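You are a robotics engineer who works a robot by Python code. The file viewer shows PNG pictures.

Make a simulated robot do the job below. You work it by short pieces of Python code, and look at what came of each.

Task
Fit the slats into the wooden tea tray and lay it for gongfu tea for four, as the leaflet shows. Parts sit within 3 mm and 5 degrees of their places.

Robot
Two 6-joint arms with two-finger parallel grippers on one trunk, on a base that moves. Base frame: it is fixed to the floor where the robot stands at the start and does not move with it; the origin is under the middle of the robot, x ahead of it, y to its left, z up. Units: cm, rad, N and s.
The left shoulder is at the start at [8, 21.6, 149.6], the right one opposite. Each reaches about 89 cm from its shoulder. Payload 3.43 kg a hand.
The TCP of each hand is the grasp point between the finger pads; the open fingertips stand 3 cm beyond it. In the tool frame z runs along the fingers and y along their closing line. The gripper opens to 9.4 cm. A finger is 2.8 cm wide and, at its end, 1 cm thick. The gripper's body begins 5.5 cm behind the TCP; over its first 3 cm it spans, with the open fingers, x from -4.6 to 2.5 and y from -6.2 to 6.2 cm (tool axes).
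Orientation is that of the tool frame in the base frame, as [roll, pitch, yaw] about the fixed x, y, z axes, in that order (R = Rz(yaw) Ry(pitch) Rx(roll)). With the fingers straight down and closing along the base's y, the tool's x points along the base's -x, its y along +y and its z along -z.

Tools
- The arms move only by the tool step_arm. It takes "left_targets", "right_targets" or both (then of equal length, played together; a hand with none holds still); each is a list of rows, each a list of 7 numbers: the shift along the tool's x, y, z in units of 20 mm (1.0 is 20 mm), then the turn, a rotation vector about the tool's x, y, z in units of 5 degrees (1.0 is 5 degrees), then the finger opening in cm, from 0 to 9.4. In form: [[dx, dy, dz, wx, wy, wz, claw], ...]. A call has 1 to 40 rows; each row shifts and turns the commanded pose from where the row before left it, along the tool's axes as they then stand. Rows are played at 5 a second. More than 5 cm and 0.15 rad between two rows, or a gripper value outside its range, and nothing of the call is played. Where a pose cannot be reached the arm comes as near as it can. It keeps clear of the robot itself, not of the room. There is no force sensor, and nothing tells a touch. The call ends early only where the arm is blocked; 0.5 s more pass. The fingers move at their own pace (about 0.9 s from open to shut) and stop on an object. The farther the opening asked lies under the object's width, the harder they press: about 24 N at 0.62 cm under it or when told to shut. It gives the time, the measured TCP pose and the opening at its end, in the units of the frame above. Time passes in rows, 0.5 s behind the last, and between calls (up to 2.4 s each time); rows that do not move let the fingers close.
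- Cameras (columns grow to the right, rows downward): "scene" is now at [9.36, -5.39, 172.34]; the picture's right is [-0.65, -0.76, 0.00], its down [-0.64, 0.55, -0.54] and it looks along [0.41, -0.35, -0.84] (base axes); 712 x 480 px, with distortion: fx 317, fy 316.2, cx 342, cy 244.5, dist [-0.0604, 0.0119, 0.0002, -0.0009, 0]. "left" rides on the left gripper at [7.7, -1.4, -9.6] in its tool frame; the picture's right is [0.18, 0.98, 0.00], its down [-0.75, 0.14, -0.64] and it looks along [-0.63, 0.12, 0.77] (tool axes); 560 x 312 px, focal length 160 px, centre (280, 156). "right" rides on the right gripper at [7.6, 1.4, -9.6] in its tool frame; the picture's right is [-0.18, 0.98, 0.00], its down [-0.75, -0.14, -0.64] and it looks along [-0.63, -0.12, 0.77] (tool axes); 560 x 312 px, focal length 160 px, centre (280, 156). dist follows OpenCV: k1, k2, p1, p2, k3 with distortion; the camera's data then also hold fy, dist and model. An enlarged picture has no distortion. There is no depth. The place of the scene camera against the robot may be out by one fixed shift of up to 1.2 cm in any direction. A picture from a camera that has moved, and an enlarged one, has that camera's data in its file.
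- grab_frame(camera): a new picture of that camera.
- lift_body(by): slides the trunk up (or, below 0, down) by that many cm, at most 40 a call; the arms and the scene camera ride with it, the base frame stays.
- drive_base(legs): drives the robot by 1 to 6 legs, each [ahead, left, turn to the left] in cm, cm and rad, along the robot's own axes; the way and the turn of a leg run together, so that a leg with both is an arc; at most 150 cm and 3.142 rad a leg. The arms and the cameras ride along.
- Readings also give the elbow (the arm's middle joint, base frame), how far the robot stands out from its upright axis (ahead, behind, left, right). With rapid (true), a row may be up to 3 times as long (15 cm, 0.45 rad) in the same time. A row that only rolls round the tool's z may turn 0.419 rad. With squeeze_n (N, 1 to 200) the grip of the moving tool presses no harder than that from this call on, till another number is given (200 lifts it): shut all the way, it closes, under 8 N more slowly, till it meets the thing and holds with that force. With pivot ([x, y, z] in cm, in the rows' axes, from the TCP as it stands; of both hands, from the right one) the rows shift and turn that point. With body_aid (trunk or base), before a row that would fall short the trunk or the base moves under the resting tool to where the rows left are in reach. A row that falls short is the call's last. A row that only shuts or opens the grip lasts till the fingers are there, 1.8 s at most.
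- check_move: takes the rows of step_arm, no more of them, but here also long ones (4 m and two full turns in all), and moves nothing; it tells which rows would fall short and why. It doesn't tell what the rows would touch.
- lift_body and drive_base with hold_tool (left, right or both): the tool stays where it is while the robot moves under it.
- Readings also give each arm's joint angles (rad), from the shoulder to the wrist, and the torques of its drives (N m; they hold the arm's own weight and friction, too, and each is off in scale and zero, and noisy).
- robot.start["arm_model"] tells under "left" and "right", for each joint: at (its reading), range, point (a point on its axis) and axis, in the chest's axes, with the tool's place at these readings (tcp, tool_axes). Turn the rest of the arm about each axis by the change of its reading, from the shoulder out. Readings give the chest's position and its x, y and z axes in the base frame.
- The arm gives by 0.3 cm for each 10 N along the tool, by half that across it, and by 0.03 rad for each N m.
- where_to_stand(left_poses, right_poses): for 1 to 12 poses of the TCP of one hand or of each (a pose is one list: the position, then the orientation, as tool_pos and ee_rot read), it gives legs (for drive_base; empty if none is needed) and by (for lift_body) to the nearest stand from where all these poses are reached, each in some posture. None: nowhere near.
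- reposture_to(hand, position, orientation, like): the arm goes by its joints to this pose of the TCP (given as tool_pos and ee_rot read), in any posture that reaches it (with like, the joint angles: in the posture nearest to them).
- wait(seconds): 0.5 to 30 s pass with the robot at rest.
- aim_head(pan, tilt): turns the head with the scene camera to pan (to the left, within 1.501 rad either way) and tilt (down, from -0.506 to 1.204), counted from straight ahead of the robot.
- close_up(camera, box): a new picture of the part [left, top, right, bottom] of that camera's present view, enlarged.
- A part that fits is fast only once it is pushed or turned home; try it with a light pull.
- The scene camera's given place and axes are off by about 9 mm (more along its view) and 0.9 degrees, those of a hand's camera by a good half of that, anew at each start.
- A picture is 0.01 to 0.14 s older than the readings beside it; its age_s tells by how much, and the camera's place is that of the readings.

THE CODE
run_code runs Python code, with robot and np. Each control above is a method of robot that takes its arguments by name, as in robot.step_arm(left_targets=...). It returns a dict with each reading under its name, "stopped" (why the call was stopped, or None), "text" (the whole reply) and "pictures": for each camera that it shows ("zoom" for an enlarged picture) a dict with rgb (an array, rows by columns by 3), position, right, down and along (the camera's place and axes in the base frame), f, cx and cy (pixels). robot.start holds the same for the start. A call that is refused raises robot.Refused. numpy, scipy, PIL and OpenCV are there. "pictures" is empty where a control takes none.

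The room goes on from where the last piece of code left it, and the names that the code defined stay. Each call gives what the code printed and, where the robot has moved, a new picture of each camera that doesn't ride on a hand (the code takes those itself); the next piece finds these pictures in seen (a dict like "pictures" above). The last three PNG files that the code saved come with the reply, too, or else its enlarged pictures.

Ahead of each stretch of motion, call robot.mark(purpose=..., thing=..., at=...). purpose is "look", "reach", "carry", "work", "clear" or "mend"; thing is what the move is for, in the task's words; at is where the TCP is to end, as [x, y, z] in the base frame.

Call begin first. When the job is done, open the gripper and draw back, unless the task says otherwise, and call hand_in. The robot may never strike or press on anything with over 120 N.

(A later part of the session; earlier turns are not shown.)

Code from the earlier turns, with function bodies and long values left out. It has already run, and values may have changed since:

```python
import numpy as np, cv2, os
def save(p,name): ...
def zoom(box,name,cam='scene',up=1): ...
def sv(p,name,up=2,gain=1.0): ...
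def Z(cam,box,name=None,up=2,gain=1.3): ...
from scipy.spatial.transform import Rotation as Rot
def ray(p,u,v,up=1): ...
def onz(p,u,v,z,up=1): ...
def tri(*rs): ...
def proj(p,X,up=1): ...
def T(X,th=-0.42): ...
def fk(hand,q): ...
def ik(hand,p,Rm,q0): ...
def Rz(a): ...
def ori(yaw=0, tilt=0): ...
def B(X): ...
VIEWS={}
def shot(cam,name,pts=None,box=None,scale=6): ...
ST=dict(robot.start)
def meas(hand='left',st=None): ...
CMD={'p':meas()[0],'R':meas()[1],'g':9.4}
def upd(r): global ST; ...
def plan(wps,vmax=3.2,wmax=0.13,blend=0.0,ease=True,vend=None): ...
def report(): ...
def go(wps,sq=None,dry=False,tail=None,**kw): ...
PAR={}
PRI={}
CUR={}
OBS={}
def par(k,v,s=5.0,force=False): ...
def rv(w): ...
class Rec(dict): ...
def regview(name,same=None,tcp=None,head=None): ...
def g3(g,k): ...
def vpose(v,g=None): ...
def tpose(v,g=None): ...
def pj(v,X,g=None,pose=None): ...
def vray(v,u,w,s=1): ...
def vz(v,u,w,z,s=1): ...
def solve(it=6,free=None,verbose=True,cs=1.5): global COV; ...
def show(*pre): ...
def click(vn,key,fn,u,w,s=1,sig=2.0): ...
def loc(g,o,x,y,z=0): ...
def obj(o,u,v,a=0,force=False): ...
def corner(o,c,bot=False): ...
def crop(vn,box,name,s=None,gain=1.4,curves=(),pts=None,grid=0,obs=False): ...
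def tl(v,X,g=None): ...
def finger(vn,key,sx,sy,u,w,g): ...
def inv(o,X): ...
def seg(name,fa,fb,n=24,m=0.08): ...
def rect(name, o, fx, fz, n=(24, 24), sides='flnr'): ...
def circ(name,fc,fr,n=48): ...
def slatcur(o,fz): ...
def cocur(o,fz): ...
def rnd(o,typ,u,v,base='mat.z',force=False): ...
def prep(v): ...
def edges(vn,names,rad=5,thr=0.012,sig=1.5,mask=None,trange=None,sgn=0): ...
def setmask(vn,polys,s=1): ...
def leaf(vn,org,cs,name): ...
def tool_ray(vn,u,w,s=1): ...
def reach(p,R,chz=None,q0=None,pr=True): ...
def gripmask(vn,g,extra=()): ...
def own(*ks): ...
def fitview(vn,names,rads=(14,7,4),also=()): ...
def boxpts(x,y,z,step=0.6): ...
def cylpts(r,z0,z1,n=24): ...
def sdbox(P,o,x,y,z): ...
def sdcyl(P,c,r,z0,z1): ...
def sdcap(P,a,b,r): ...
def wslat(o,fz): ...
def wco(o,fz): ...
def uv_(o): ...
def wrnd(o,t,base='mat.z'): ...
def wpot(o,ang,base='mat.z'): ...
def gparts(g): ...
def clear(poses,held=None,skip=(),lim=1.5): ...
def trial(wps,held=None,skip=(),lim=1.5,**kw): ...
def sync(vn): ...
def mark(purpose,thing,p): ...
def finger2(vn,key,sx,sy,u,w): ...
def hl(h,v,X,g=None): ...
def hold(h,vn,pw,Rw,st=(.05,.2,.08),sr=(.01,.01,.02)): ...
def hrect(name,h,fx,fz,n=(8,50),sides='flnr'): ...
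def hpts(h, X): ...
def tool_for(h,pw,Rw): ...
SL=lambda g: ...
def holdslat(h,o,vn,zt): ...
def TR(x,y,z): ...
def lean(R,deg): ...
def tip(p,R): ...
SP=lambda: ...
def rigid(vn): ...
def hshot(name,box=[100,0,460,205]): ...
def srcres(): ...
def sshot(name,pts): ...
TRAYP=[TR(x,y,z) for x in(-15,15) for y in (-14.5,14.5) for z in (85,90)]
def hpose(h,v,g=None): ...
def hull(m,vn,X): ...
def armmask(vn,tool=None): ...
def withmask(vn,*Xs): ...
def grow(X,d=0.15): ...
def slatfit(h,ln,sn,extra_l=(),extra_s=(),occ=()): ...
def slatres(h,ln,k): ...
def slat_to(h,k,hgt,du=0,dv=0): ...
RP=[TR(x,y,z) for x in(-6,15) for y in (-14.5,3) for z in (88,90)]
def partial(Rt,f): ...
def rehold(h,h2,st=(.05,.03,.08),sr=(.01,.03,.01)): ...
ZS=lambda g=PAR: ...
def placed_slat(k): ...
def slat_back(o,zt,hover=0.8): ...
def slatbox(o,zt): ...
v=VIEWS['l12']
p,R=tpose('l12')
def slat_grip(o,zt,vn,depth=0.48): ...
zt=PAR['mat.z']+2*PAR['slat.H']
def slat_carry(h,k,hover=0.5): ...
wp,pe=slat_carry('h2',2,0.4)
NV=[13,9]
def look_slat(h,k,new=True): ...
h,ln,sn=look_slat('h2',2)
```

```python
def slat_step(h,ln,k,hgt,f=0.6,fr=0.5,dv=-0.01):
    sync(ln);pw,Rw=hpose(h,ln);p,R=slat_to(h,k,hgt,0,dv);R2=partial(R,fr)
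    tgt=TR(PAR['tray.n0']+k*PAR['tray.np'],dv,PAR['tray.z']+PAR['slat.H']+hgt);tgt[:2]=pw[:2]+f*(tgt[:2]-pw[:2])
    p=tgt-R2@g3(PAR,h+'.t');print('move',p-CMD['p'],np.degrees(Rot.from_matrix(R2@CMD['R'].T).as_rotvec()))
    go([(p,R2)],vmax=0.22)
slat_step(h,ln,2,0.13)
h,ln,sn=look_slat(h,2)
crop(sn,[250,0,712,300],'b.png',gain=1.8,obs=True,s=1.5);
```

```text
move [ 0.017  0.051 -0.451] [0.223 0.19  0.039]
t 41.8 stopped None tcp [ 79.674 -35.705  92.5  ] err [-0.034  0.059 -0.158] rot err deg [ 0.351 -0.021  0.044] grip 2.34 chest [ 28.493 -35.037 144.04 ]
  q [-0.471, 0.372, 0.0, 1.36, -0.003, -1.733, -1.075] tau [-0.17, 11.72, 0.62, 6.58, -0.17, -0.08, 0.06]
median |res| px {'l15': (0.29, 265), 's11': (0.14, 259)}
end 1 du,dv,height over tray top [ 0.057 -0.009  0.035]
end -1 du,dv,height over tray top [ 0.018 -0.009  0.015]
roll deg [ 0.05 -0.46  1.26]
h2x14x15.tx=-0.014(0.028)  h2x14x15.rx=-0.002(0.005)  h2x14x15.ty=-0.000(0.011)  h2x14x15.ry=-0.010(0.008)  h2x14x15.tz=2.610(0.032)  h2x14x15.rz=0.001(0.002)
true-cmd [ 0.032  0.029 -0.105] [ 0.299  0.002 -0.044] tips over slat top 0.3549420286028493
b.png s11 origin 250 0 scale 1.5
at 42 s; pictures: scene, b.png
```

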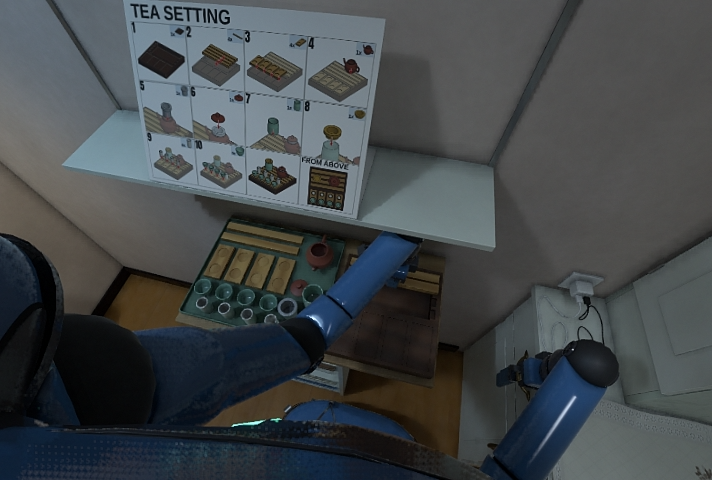

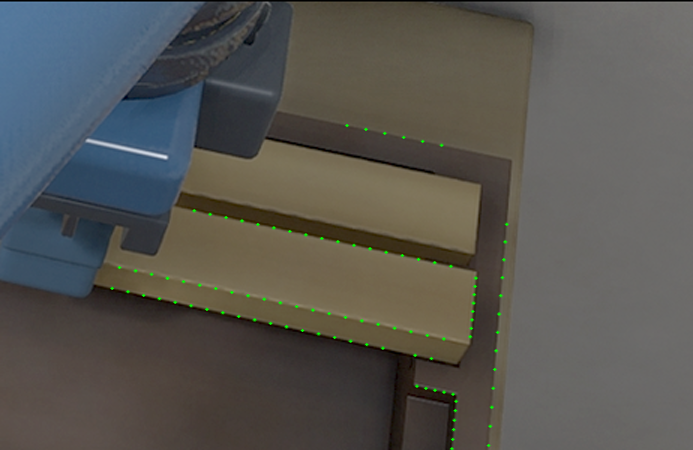

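```python
go([(CMD['p']+[-0.035,0,-0.30],CMD['R'])],vmax=0.2)
h,ln,sn=look_slat(h,2)
crop(sn,[250,0,712,300],'b.png',gain=1.8,obs=True,s=1.5);
```

```text
t 42.4 stopped None tcp [ 79.756 -35.669  92.33 ] err [ 0.083  0.095 -0.028] rot err deg [ 0.351 -0.021  0.044] grip 2.34 chest [ 28.476 -35.023 144.04 ]
  q [-0.471, 0.372, 0.0, 1.354, -0.003, -1.728, -1.075] tau [-0.33, 10.17, 0.7, 5.9, -0.1, 0.28, 0.04]
median |res| px {'l16': (0.28, 258), 's12': (0.13, 257)}
end 1 du,dv,height over tray top [ 0.082 -0.016 -0.107]
end -1 du,dv,height over tray top [ 0.056 -0.016 -0.135]
roll deg [ 0.07 -0.69  1.29]
h2x14x15x16.tx=-0.020(0.028)  h2x14x15x16.rx=-0.001(0.005)  h2x14x15x16.ty=-0.001(0.011)  h2x14x15x16.ry=-0.013(0.008)  h2x14x15x16.tz=2.610(0.032)  h2x14x15x16.rz=0.001(0.002)
true-cmd [0.091 0.029 0.05 ] [ 0.285 -0.048 -0.008] tips over slat top 0.20969297797130082
b.png s12 origin 250 0 scale 1.5
at 42 s; pictures: scene, b.png
```

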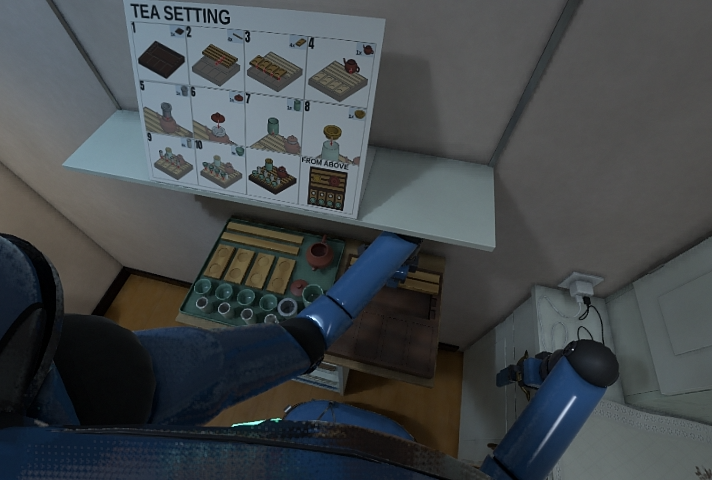

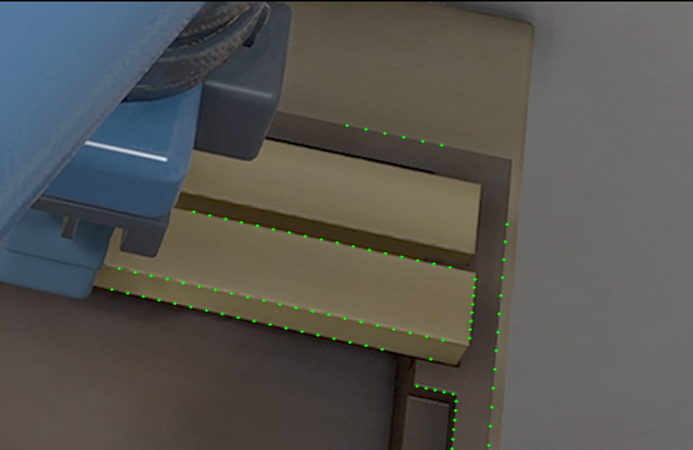

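```python
go([(CMD['p']+[-0.09,0,-0.06],CMD['R'])],vmax=0.1)
h,ln,sn=look_slat(h,2)
v=shot('right','r1',box=[400,170,560,260]);crop('r1',None,'a.png',gain=1.8);
```

```text
t 43.1 stopped None tcp [ 79.65  -35.727  92.33 ] err [0.067 0.037 0.032] rot err deg [ 0.3   -0.309 -0.014] grip 2.35 chest [ 28.457 -35.031 144.04 ]
  q [-0.473, 0.368, 0.0, 1.36, -0.005, -1.724, -1.073] tau [-1.16, 9.47, 0.63, 4.23, 0.25, -0.41, 0.01]
median |res| px {'l17': (0.26, 255), 's13': (0.13, 255)}
end 1 du,dv,height over tray top [ 0.02  -0.02  -0.137]
end -1 du,dv,height over tray top [ 0.026 -0.02  -0.132]
roll deg [ 0.   -1.14  1.36]
h2x14x15x16x17.tx=-0.024(0.028)  h2x14x15x16x17.rx=-0.002(0.006)  h2x14x15x16x17.ty=-0.000(0.012)  h2x14x15x16x17.ry=-0.015(0.008)  h2x14x15x16x17.tz=2.611(0.033)  h2x14x15x16x17.rz=0.001(0.002)
true-cmd [0.107 0.032 0.097] [ 0.232 -0.372  0.056] tips over slat top 0.19656788130420466
a.png r1 origin 0 0 scale 1.4599
at 43 s; pictures: scene, a.png
```

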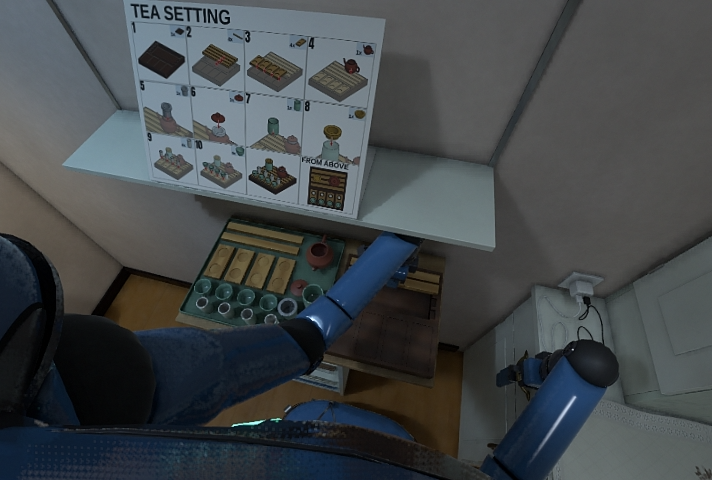

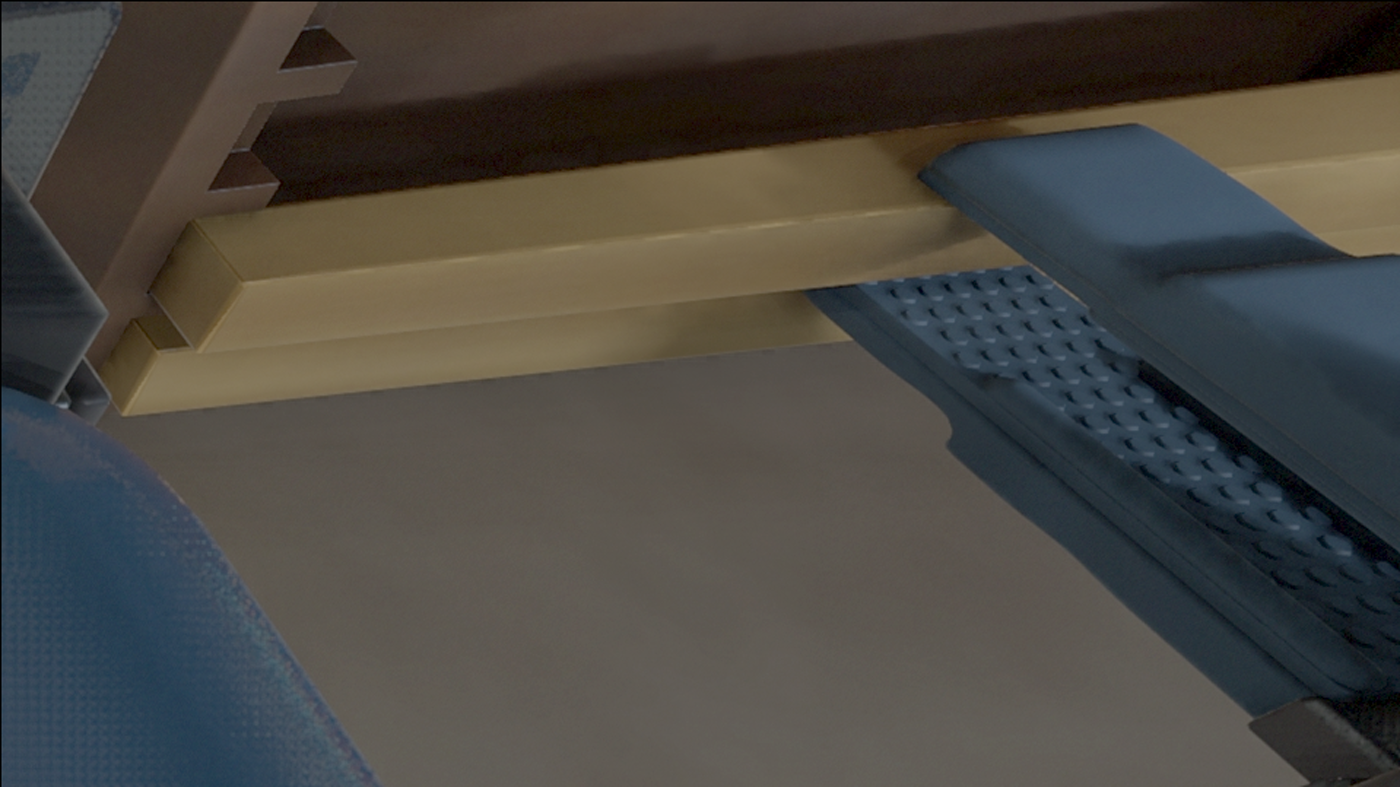

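```python
def rshot(name,box=[300,0,560,270],tool=None):
    shot('right',name,box=box);regview(name);v=VIEWS[name]
    if tool: v['tool']=tool
    m=np.zeros(v['rgb'].shape[:2],np.uint8);p,R=v['piv'],v['Rt']
    for X in [boxpts((-2.7,2.7),(-4.8,4.8),(-9.5,-5.3),3),boxpts((-1.8,1.8),(4.4,6.5),(-7.6,-4.6),3),boxpts((-1.55,1.55),(4.5,6.4),(-7,3.1),3)]: hull(m,name,p+X@R.T)
    v['mask']=m
rshot('r2',tool=ln)
for k in ('r2.tx','r2.ty','r2.tz'): PRI[k]=(0,0.3)
for k in ('r2.rx','r2.ry','r2.rz'): PRI[k]=(0,0.006)
crop('r2',None,'a.png',gain=1.8,curves=[k for k in CUR if k.startswith('tray.') or k.startswith('S3') or k.startswith(h+'.t')]);
```

```text
a.png r2 origin 0 0 scale 0.6177
at 43 s; pictures: a.png
```

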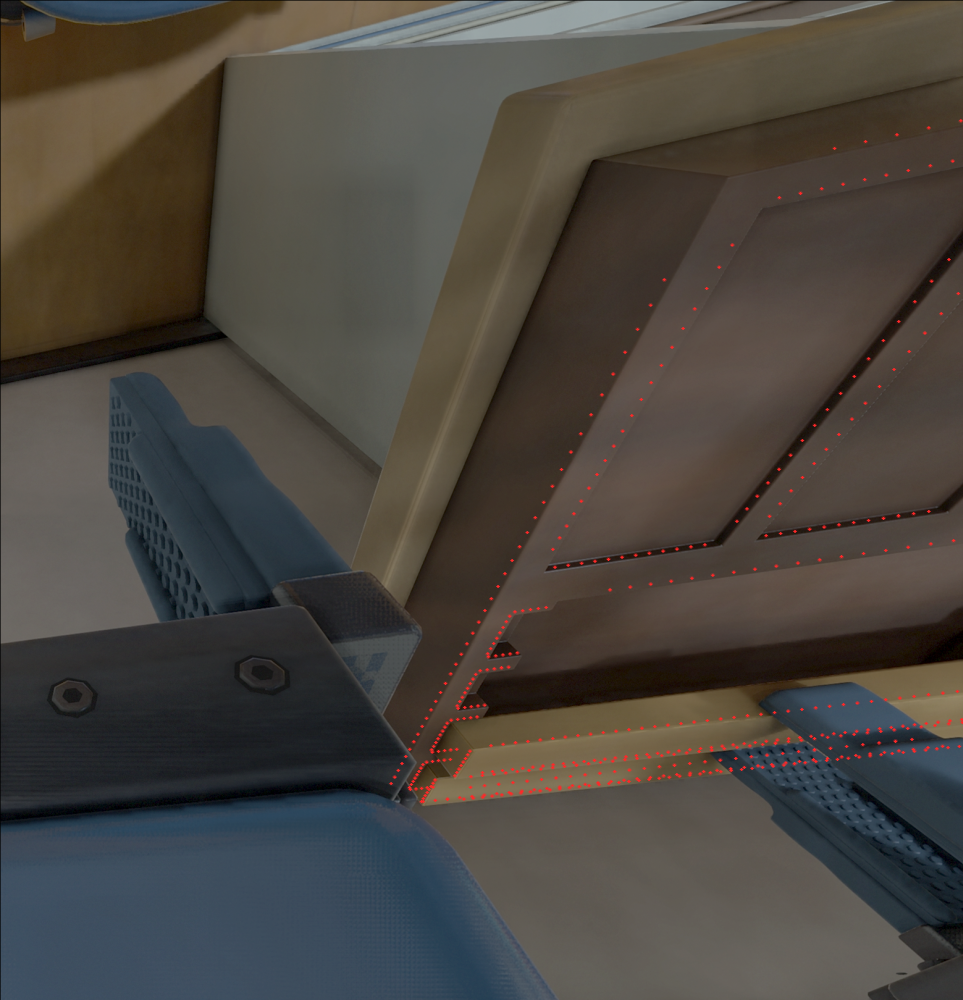

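```python
click('r2','tray nr',corner('tray','nr'),727,177,.6177,3);click('r2','tray nr b',corner('tray','nr',True),594,160,.6177,3)
click('r2','p4nr',lambda g,v:loc(g,'tray',g['tray.p0'],-1.5*g['tray.pp']-g['tray.pw'],g['tray.z']),763,208,.6177,3)
click('r2','p4fr',lambda g,v:loc(g,'tray',g['tray.p1'],-1.5*g['tray.pp']-g['tray.pw'],g['tray.z']),545,572,.6177,3)
click('r2','p3fr',lambda g,v:loc(g,'tray',g['tray.p1'],-.5*g['tray.pp']-g['tray.pw'],g['tray.z']),757,541,.6177,3)
click('r2','S3fr',lambda g,v:loc(g,'S3',g['slat.W'],-g['slat.L'],ZS(g)),422,806,.6177,3)
solve(5,free=own('r2'))
for k in [k for k in OBS if k[0]=='r2']: OBS.pop(k)
for rad in (4,3):
    edges('r2',['tray.o:r','tray.o:n','tray.p4','tray.p3','tray.bas:n','tray.nR1:f','tray.nR2:f'],rad,thr=.008);edges('r2',['S3.t:f'],rad,trange=lambda t:t<.3);solve(3,free=own('r2'))
show('r2.')
g=ST['left_grip_width']
tipl=tl(ln,[[x,-g/2-.05,3] for x in np.linspace(-1.4,1.4,8)]+[[-1.4,-g/2-.05,z] for z in np.linspace(0,3,8)])
crop('r2',[640,1040,1500,1340],'a.png',gain=1.8,curves=[h+'.t:n',h+'.t:f',h+'.t:r',h+'.b:n','S3.t:f','S3.t:r','tray.nR3:r'],pts=tipl)
crop('r2',[660,1130,860,1320],'b.png',gain=2,curves=[h+'.t:n',h+'.t:f',h+'.t:r',h+'.b:n','S3.t:f','S3.t:r','tray.nR3:r','tray.nR3:n'],pts=tipl);
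```

```text
median |res| px {'r2': (0.84, 12)}
median |res| px {'r2': (0.58, 115)}
median |res| px {'r2': (0.66, 121)}
r2.tx=-0.171(0.049)  r2.rx=-0.004(0.002)  r2.ty=-0.150(0.050)  r2.ry=-0.002(0.002)  r2.tz=0.061(0.084)  r2.rz=-0.001(0.002)
a.png r2 origin 640 1040 scale 1.6279
b.png r2 origin 660 1130 scale 5.2632
at 43 s; pictures: a.png, b.png
```

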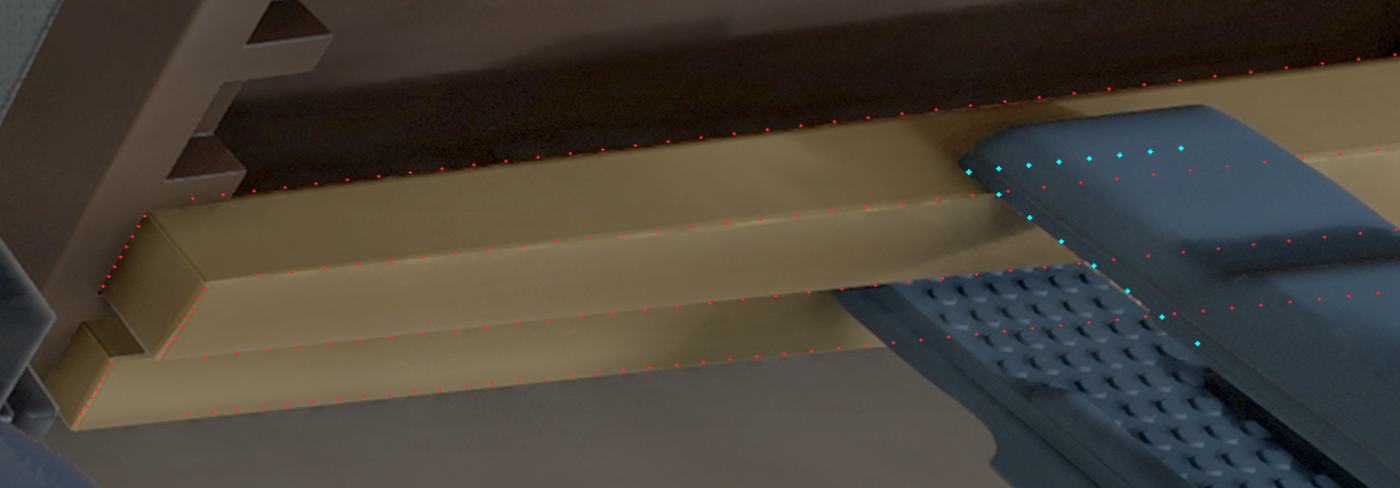

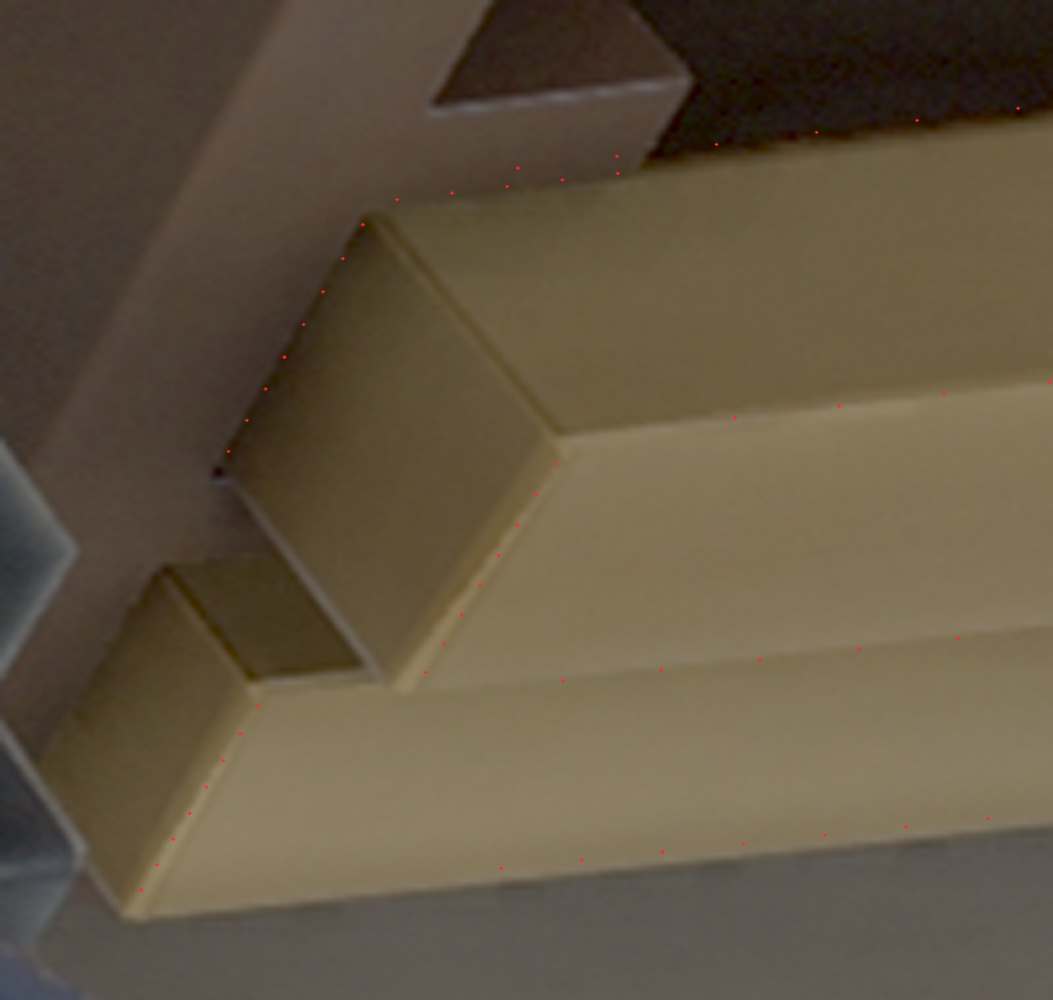

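```python
TIP=3.2
mark('clear','slat',CMD['p']+[0,0,1.5])
go([(CMD['p']+[0.04,0,0.13],CMD['R'])],vmax=0.2,tail=[3.0])
for k in [k for k in OBS if k[1][:2]=='h2' or k[0] in('l15','l16','l17','s11','s12','s13','r2')]: OBS.pop(k)
placed_slat(2)
v=shot('right','r1',box=[400,170,560,260]);crop('r1',None,'a.png',gain=1.8);
```

```text
t 44.2 stopped None tcp [ 79.692 -35.599  92.33 ] err [ 0.069  0.165 -0.098] rot err deg [0.23  0.273 0.044] grip 3.01 chest [ 28.534 -35.03  144.03 ]
  q [-0.469, 0.37, 0.0, 1.356, 0.0, -1.73, -1.075] tau [-0.23, 11.05, 0.85, 6.93, -0.2, 0.25, 0.09]
a.png r1 origin 0 0 scale 1.4599
at 44 s; pictures: scene, a.png
```

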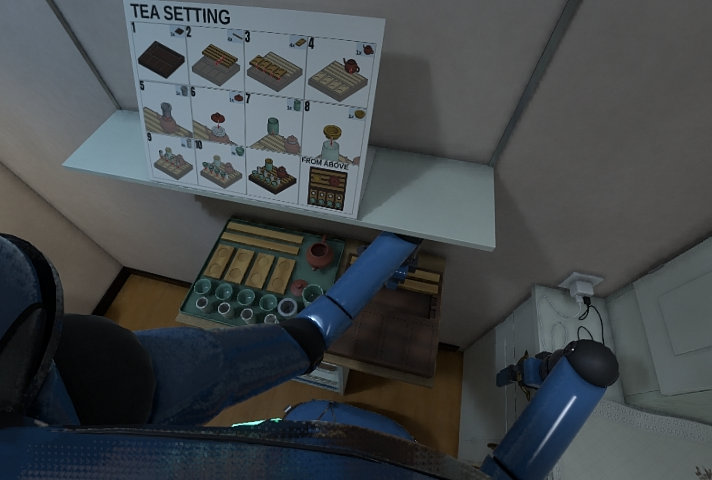

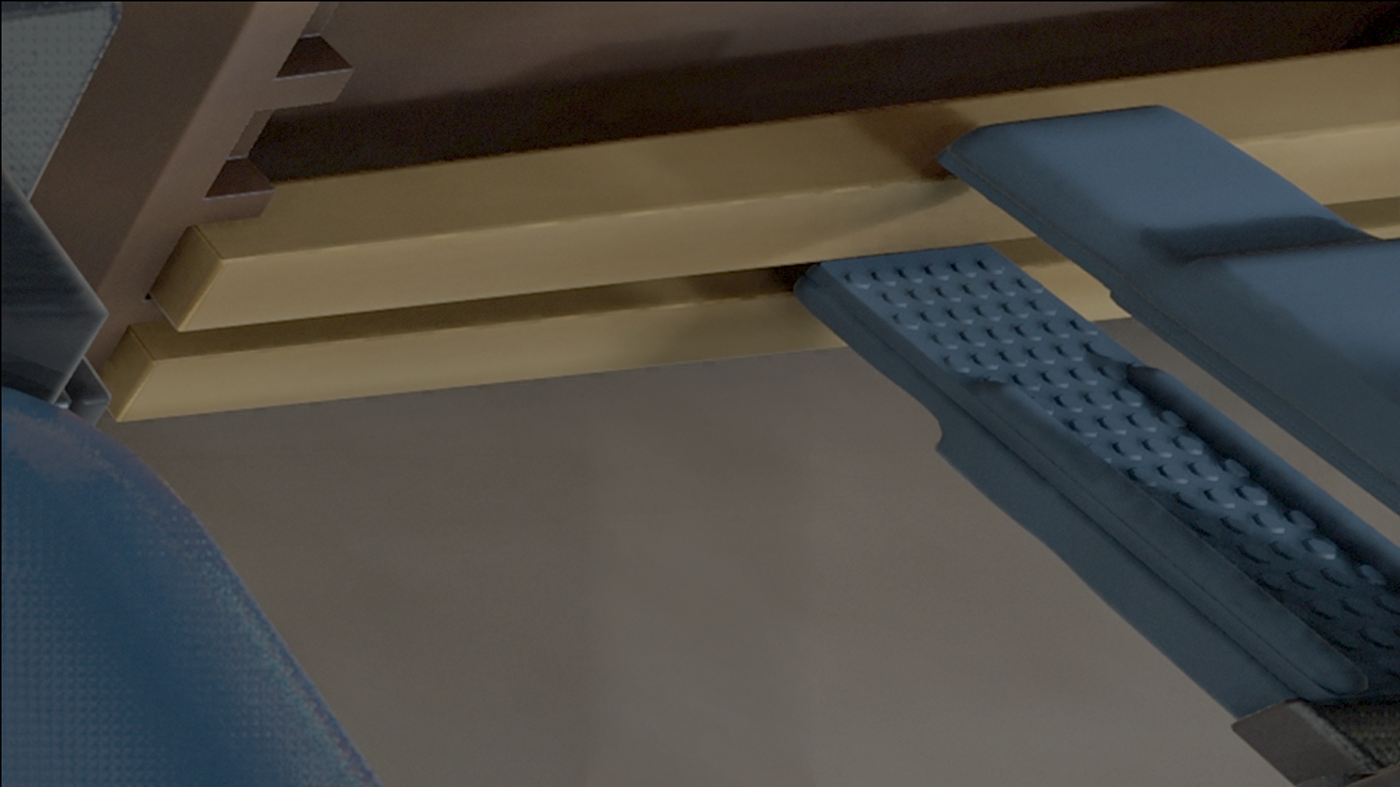

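```python
_gp=gparts
def gparts(g):
    d=_gp(g);d['fingers']=np.vstack([d['fingers']]+[boxpts((-1.4,1.4),(s*g/2,s*(g/2+1)),(3,TIP),.4) for s in(-1,1)]);return d
MATP=[(u,v,z) for u in (56,91) for v in (19,-22) for z in (85,91)]
sshot('sm1',MATP);armmask('sm1')
fitview('sm1',['c1','c2','c3','c4','a1','a2','a3','b1','b2','b3'],rads=(6,3));fitview('sm1',['sN0.t','sF0.t'],rads=(5,3,2),also=('sN0','sF0'));show('sN0','sF0','sN1','sF1')
crop('sm1',None,'a.png',obs=True,gain=1.5)
wp,pe=slat_back('sN0',PAR['mat.z']+PAR['slat.H'],hover=1.0);trial(wp,blend=4,vmax=4,lim=1.6)
```

```text
median |res| px {'sm1': (0.11, 666)}
median |res| px {'s0': (0.32, 50), 's1': (0.04, 36), 'l0': (0.41, 31), 'l1': (0.11, 48), 'l12': (0.56, 32), 'l13': (0.78, 39), 'sm1': (0.15, 893)}
sN0.u=83.062(0.004)  sN0.v=5.405(0.021)  sN0.a=0.023(0.001)
sF0.u=87.030(0.012)  sF0.v=5.497(0.026)  sF0.a=0.023(0.002)
sN1.u=83.032  sN1.v=5.409  sN1.a=0.023
sF1.u=87.038  sF1.v=5.494  sF1.a=0.024
a.png sm1 origin 0 0 scale 1.073
20 rows; ik err 0.0 q5 min -1.77 q6 -1.94 -1.08 q4 0.1 | {'fingers-S3': (0.84, 0), 'fingers-S2': (0.86, 0), 'forearm-shelf': (1.28, 5), 'wrist-shelf': (1.48, 5), 'fingers-sN0': (0.85, 19), 'fingers-sF0': (0.84, 19), 'fingers-c2': (1.22, 19), 'fingers-c3': (1.22, 19)}
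every row is in reach
at 44 s; pictures: scene, a.png
```

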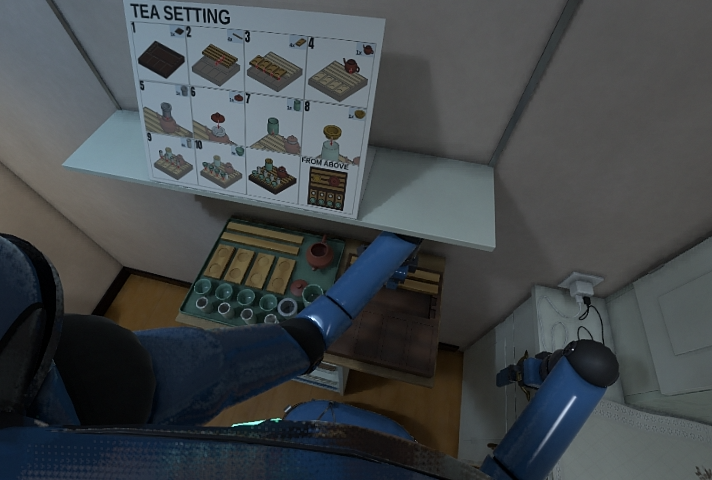

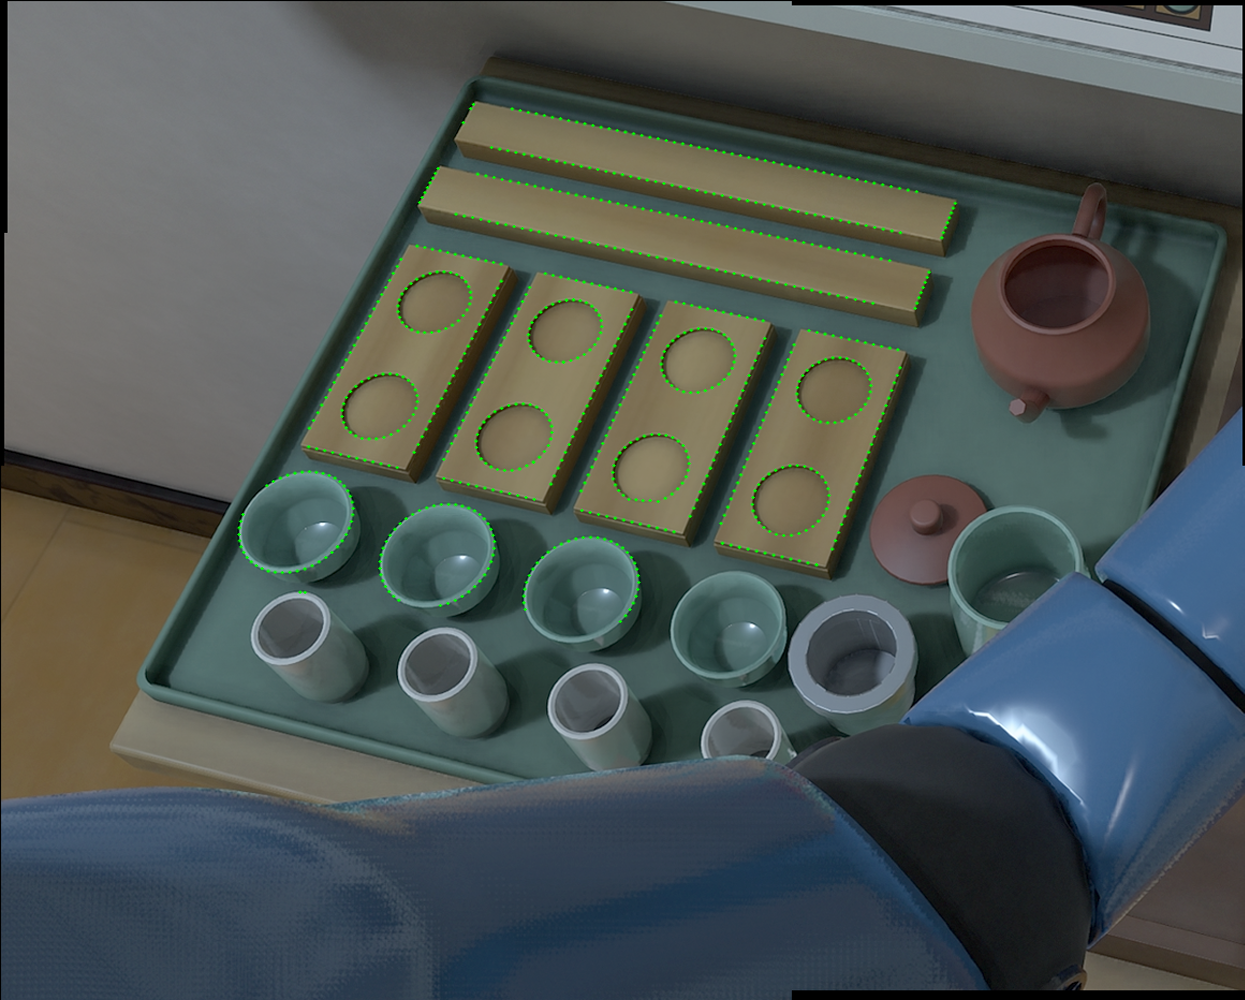

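```python
wp[0]=(CMD['p']+[0,0,1.0],CMD['R'],3.0)
mark('reach','slat',pe-[0,0,1.2]);go(wp,blend=4,vmax=4)
def nv():
    NV[0]+=1;return f'l{NV[0]}'
def tc(ln):
    p,R=tpose(ln);print(ln,'true',p,'true-cmd',p-CMD['p'],np.degrees(Rot.from_matrix(R@CMD['R'].T).as_rotvec()))
ln=nv();hshot(ln,[60,0,400,205]);fitview(ln,['c2','c3','c4','b','sN0','sF0']);tc(ln)
zt=PAR['mat.z']+PAR['slat.H']
p,R=tpose(ln);e=p-CMD['p']
if np.abs(e[:2]).max()<0.3:
    slat_grip('sN0',zt,ln,depth=0.29)
    ln=nv();hshot(ln,[60,0,400,205]);fitview(ln,['c2','c3','c4','b','sF0']);tc(ln)
    holdslat('h3','sN0',ln,zt);PRI['h3.tx']=(PAR['h3.tx'],0.05)
    sync(ln);wp,pe=slat_carry('h3',1,0.3);trial(wp,hpts('h3',SP()),blend=3,vmax=3.6,lim=1.6)
crop(ln,None,'a.png',obs=True,gain=1.6,s=0.45);
```

```text
t 48.5 stopped None tcp [82.996  5.511 90.92 ] err [-0.066  0.107  0.124] rot err deg [0.171 0.028 0.311] grip 3.04 chest [ 28.481 -35.009 144.04 ]
  q [0.391, 0.422, 0.0, 1.232, -0.003, -1.653, -1.934] tau [-0.29, 11.13, 0.45, 6.37, -0.13, -0.2, 0.09]
median |res| px {'l18': (0.28, 516)}
l18 true [83.005  5.463 90.913] true-cmd [-0.056  0.058  0.117] [0.217 0.029 0.102]
t 50.2 stopped None tcp [83.138  5.487 89.43 ] err [ 0.076  0.082 -0.076] rot err deg [0.17  0.096 0.311] grip 2.34 chest [ 28.462 -35.018 144.04 ]
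  q [0.389, 0.428, 0.0, 1.178, -0.003, -1.604, -1.932] tau [-0.15, 11.75, 0.43, 6.09, -0.08, 0.04, 0.03]
median |res| px {'l19': (0.29, 413)}
l19 true [83.073  5.396 89.479] true-cmd [ 0.011 -0.009 -0.027] [0.222 0.075 0.109]
h3.tx=-0.001(0.030)  h3.rx=-0.001(0.004)  h3.ty=-0.005(0.009)  h3.ry=0.001(0.010)  h3.tz=2.706(0.038)  h3.rz=0.001(0.001)
28 rows; ik err 0.0 q5 min -1.8 q6 -1.96 -1.01 q4 0.17 | {'held-mat': (0.84, 0), 'fingers-sF0': (0.88, 0), 'held-sF0': (1.55, 0), 'fingers-c2': (1.35, 0), 'fingers-c3': (1.34, 0), 'forearm-shelf': (1.52, 5), 'held-S2': (1.0, 27), 'held-tray': (0.3, 27), 'fingers-S2': (0.57, 27), 'fingers-tray': (1.35, 27)}
every row is in reach
a.png l19 origin 0 0 scale 0.45
at 50 s; pictures: scene, a.png
```

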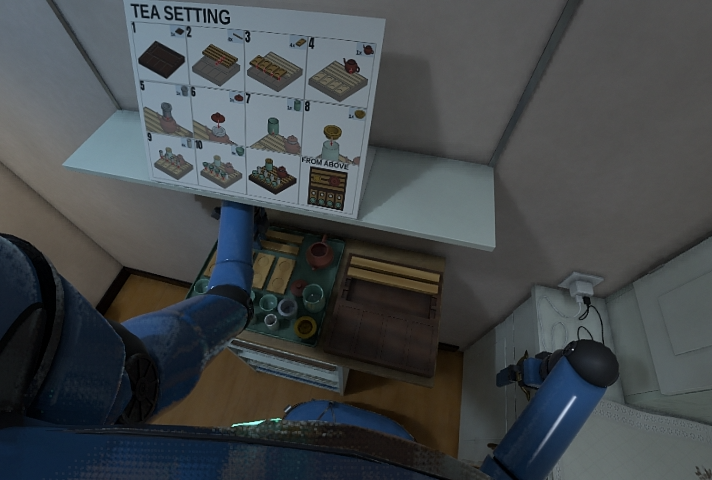

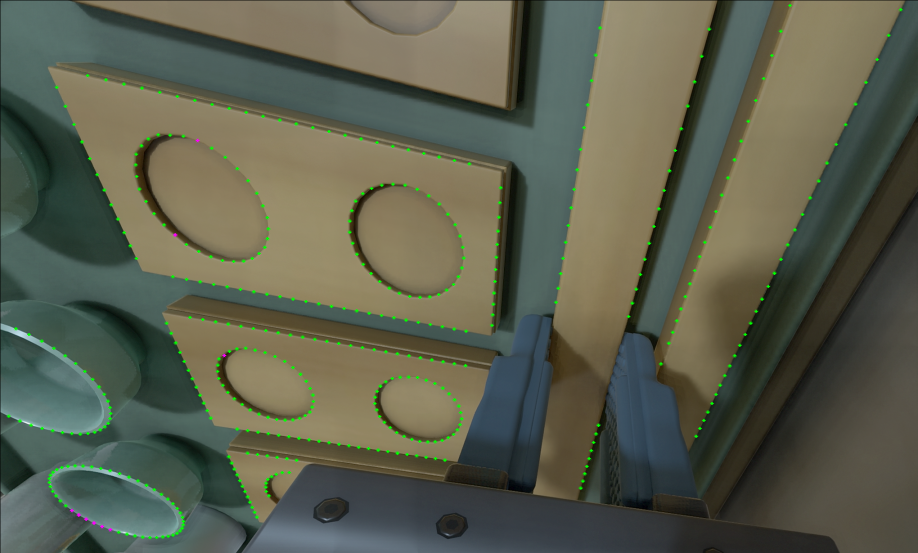

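```python
mark('carry','slat',pe-[0,0,0.5]);go(wp,blend=3,vmax=3.6)
h,ln,sn=look_slat('h3',1)
crop(sn,[250,0,712,300],'b.png',gain=1.8,obs=True,s=1.5);
```

```text
t 56.2 stopped None tcp [ 76.235 -35.73   93.06 ] err [-0.082  0.091  0.136] rot err deg [0.014 0.01  0.206] grip 2.33 chest [ 28.485 -35.019 144.04 ]
  q [-0.508, 0.284, 0.0, 1.504, -0.005, -1.791, -1.035] tau [-0.08, 10.0, 0.61, 6.17, -0.15, 0.08, -0.02]
median |res| px {'l20': (0.38, 236), 's14': (0.2, 224)}
end 1 du,dv,height over tray top [-0.184  0.063  0.382]
end -1 du,dv,height over tray top [-0.173  0.063  0.316]
roll deg [ 0.16 -0.33  1.38]
h3x20.tx=0.007(0.027)  h3x20.rx=0.003(0.006)  h3x20.ty=-0.005(0.011)  h3x20.ry=-0.007(0.008)  h3x20.tz=2.744(0.034)  h3x20.rz=0.001(0.002)
true-cmd [-0.182  0.051  0.088] [-0.095  0.13   0.032] tips over slat top 0.8139064221937247
b.png s14 origin 250 0 scale 1.5
at 56 s; pictures: scene, b.png
```

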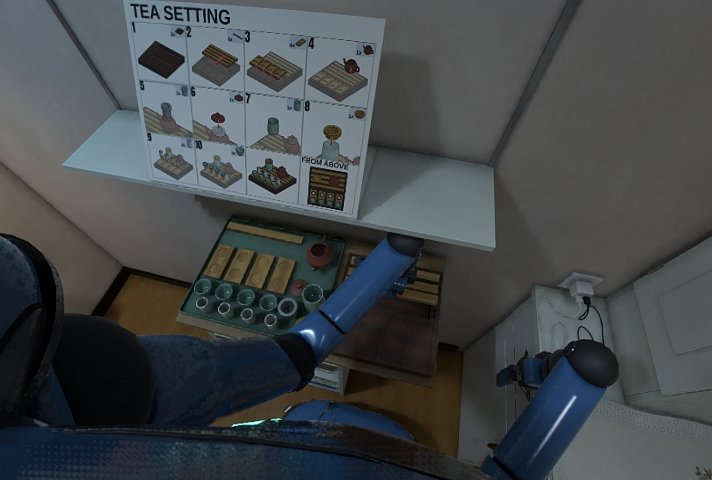

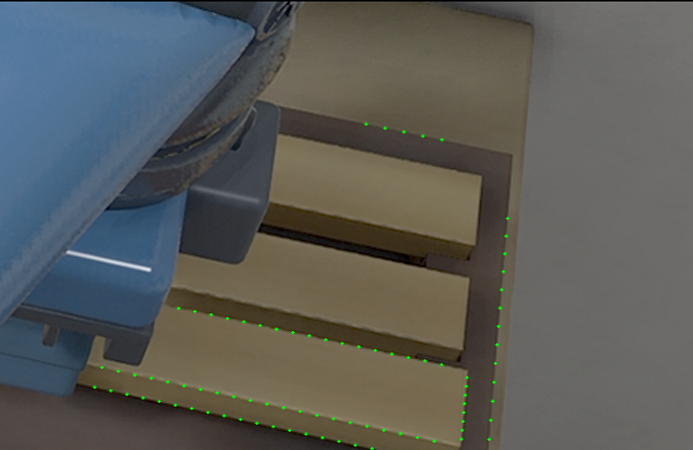

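```python
print({k[1]:np.round(np.median(o['res']),2) for k,o in OBS.items() if k[0]==sn});print({k[1]:np.round(np.median(o['res']),2) for k,o in OBS.items() if k[0]==ln})
crop(ln,None,'a.png',obs=True,gain=1.8);crop(sn,None,'b.png',gain=1.8,obs=True);
```

```text
{'tray.o:f': np.float64(-0.38), 'tray.o:l': np.float64(0.52), 'tray.o:r': np.float64(0.03), 'tray.p1:r': np.float64(0.28), 'tray.nR1:f': np.float64(0.13), 'tray.nR1:n': np.float64(0.0), 'tray.nR1:r': np.float64(0.17), 'tray.p2:f': np.float64(0.19), 'tray.p2:l': np.float64(-0.0), 'tray.p2:r': np.float64(0.16), 'tray.p3:f': np.float64(0.13), 'tray.p3:l': np.float64(-0.3), 'tray.p3:r': np.float64(0.02), 'tray.p4:f': np.float64(0.07), 'tray.p4:l': np.float64(-0.24), 'tray.p4:r': np.float64(-0.07), 'tray.bas:n': np.float64(-0.08), 'h3x20.t:f': np.float64(-0.49), 'h3x20.t:n': np.float64(-0.25), 'h3x20.t:r': np.float64(-0.05), 'h3x20.b:n': np.float64(0.68)}
{'tray.o:f': np.float64(0.19), 'tray.o:n': np.float64(0.06), 'tray.o:r': np.float64(0.79), 'tray.p1:r': np.float64(-0.39), 'tray.p2:n': np.float64(0.46), 'tray.p2:l': np.float64(0.45), 'tray.p2:r': np.float64(-0.44), 'tray.p3:f': np.float64(-0.58), 'tray.p3:n': np.float64(-0.9), 'tray.p3:l': np.float64(-0.07), 'tray.p3:r': np.float64(-0.27), 'tray.p4:f': np.float64(0.69), 'tray.p4:n': np.float64(1.85), 'tray.p4:l': np.float64(1.21), 'tray.p4:r': np.float64(0.02), 'tray.bas:n': np.float64(-2.09), 'h3x20.t:f': np.float64(-0.23), 'h3x20.t:n': np.float64(0.2)}
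a.png l20 origin 0 0 scale 0.6484
b.png s14 origin 0 0 scale 1.8587
at 56 s; pictures: a.png, b.png
```

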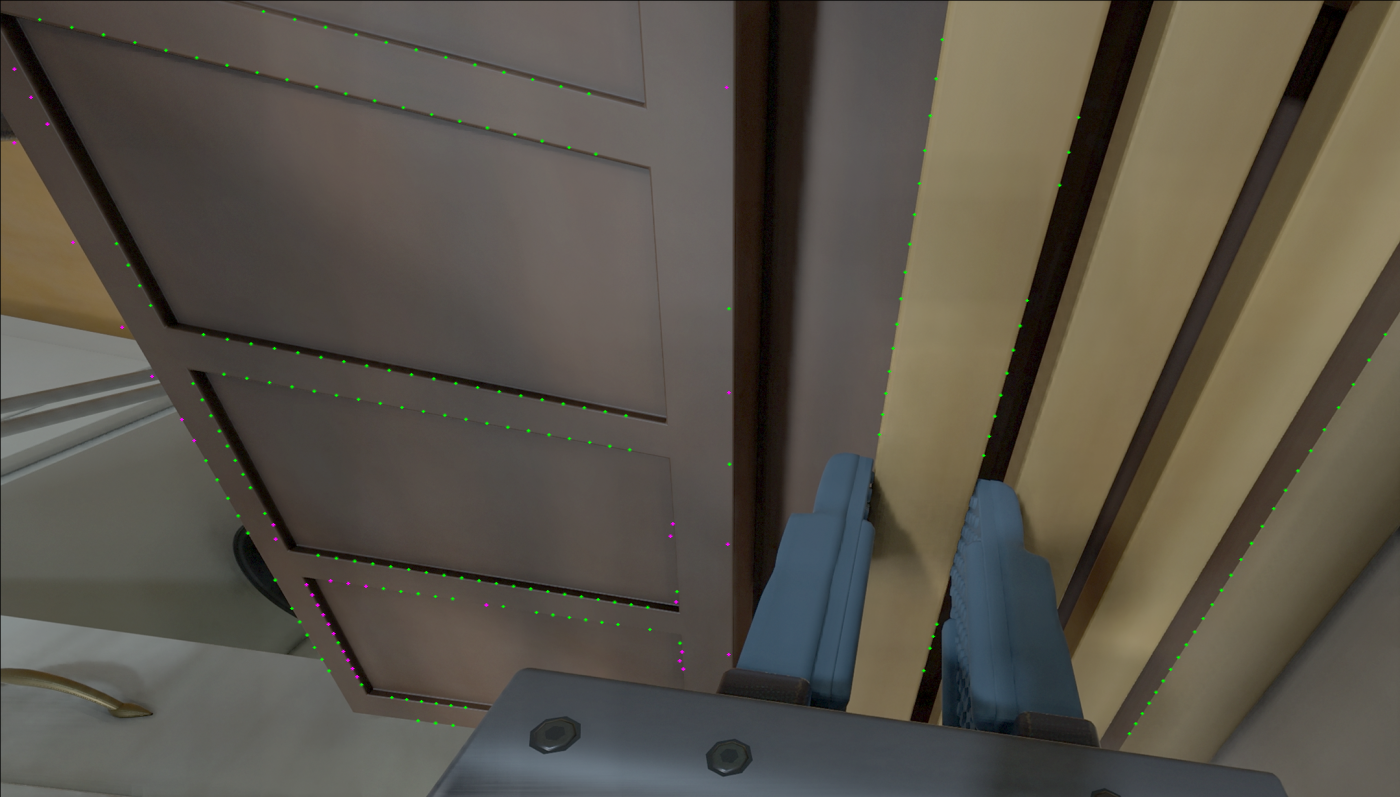

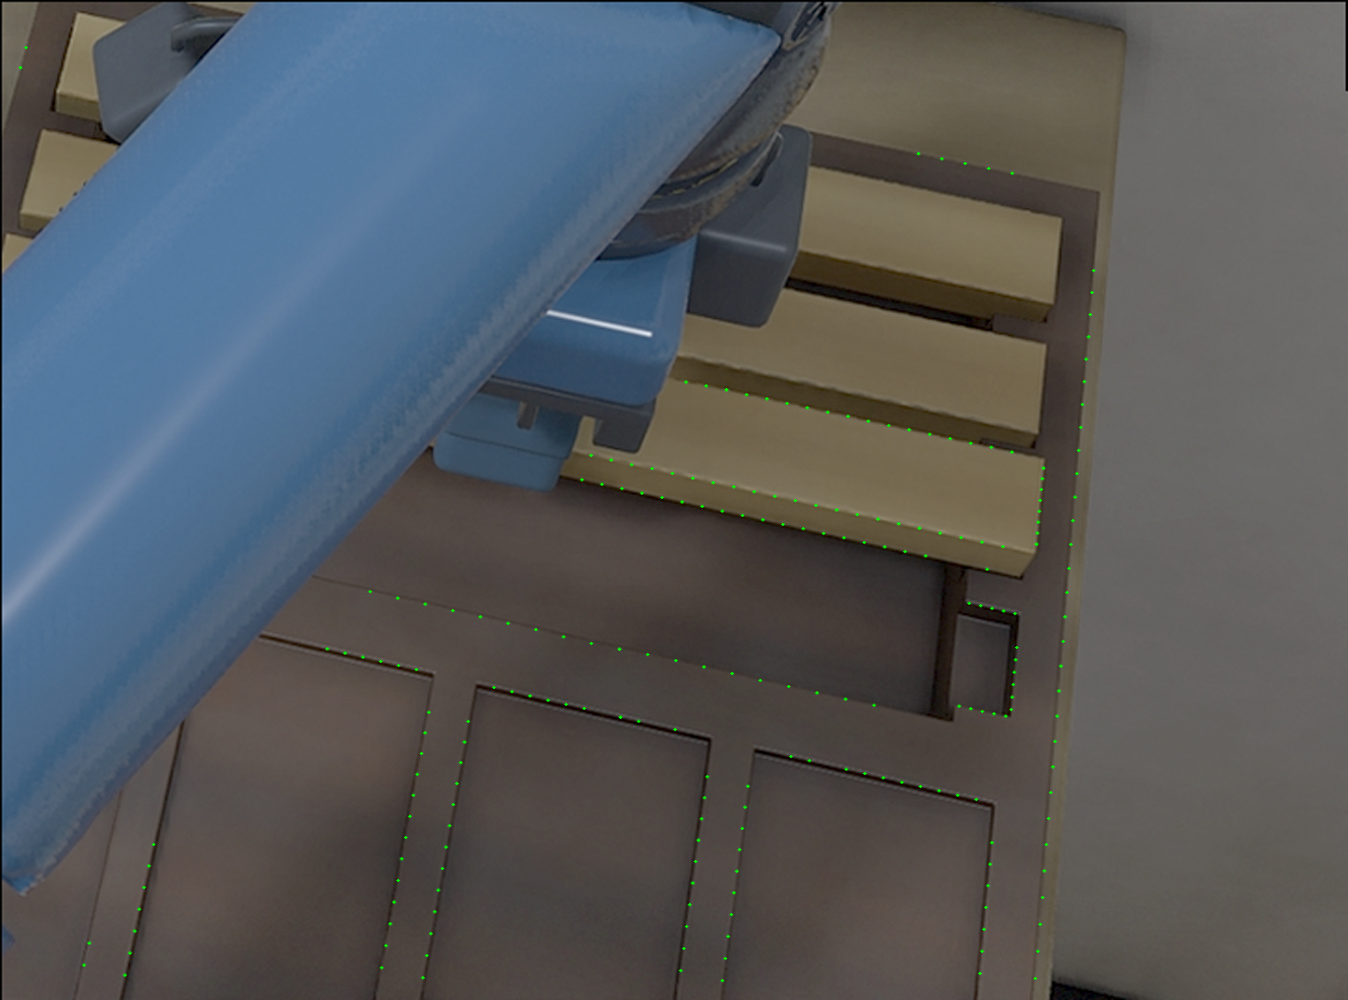

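```python
DARK={}
for k in CUR:
    if k.startswith(('tray.p','tray.n','tray.bas')): DARK[k]={'f':(-1,0),'n':(1,0),'l':(0,-1),'r':(0,1)}[k[-1]]
_edges=edges
def edges(vn,names,rad=5,**kw):
    if isinstance(names,str): names=[names]
    v=VIEWS[vn];keys=[k for k in CUR if any(k.startswith(n) for n in names)]
    for k in keys:
        s=0
        if k in DARK:
            c=CUR[k];X=c['fn'](PAR,v,np.array([.5,.501]));uv=pj(v,np.vstack([X,X[0]+0.05*np.r_[DARK[k],0]]))
            tg=uv[1]-uv[0];n=np.array([tg[1],-tg[0]]);d=n@(uv[2]-uv[0]);s=-int(np.sign(d)) if np.isfinite(d) else 0
        _edges(vn,[k],rad,sgn=s,**kw)
def reset(vn):
    for k in [k for k in OBS if k[0]==vn]: OBS.pop(k)
    for a in 'xyz': PAR[f'{vn}.t{a}']=0;PAR[f'{vn}.r{a}']=0
reset(ln);reset(sn);rehold('h3',h,st=(.05,.03,.05),sr=(.015,.01,.01))
slatfit(h,ln,sn,occ=[slatbox(f'S{j}',ZS()) for j in (2,3)]);slatres(h,ln,1);show(h+'.');tc(ln)
print({k[1]:round(float(np.median(o['res'])),2) for k,o in OBS.items() if k[0]==ln})
crop(ln,None,'a.png',obs=True,gain=1.8,s=.5);
```

```text
median |res| px {'l20': (0.34, 291), 's14': (0.18, 224)}
end 1 du,dv,height over tray top [-0.268  0.081  0.421]
end -1 du,dv,height over tray top [-0.218  0.081  0.435]
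roll deg [-0.03 -0.45  1.47]
h3x20.tx=0.015(0.027)  h3x20.rx=-0.001(0.006)  h3x20.ty=-0.004(0.011)  h3x20.ry=-0.006(0.008)  h3x20.tz=2.716(0.034)  h3x20.rz=0.001(0.002)
l20 true [ 76.056 -35.759  93.063] true-cmd [-0.261  0.062  0.139] [-0.025 -0.058  0.102]
{'tray.o:f': 0.03, 'tray.o:n': -0.65, 'tray.o:r': 0.25, 'tray.p1:f': 0.85, 'tray.p1:r': -0.37, 'tray.p2:f': 0.99, 'tray.p2:n': 0.2, 'tray.p2:l': 0.33, 'tray.p2:r': -0.28, 'tray.p3:f': 0.87, 'tray.p3:n': 0.17, 'tray.p3:l': 0.07, 'tray.p3:r': -0.21, 'tray.p4:f': -0.68, 'tray.p4:n': 0.63, 'tray.p4:l': 1.03, 'tray.p4:r': -0.48, 'tray.bas:n': 0.02, 'h3x20.t:f': -0.33, 'h3x20.t:n': 0.18}
a.png l20 origin 0 0 scale 0.5
at 56 s; pictures: a.png
```

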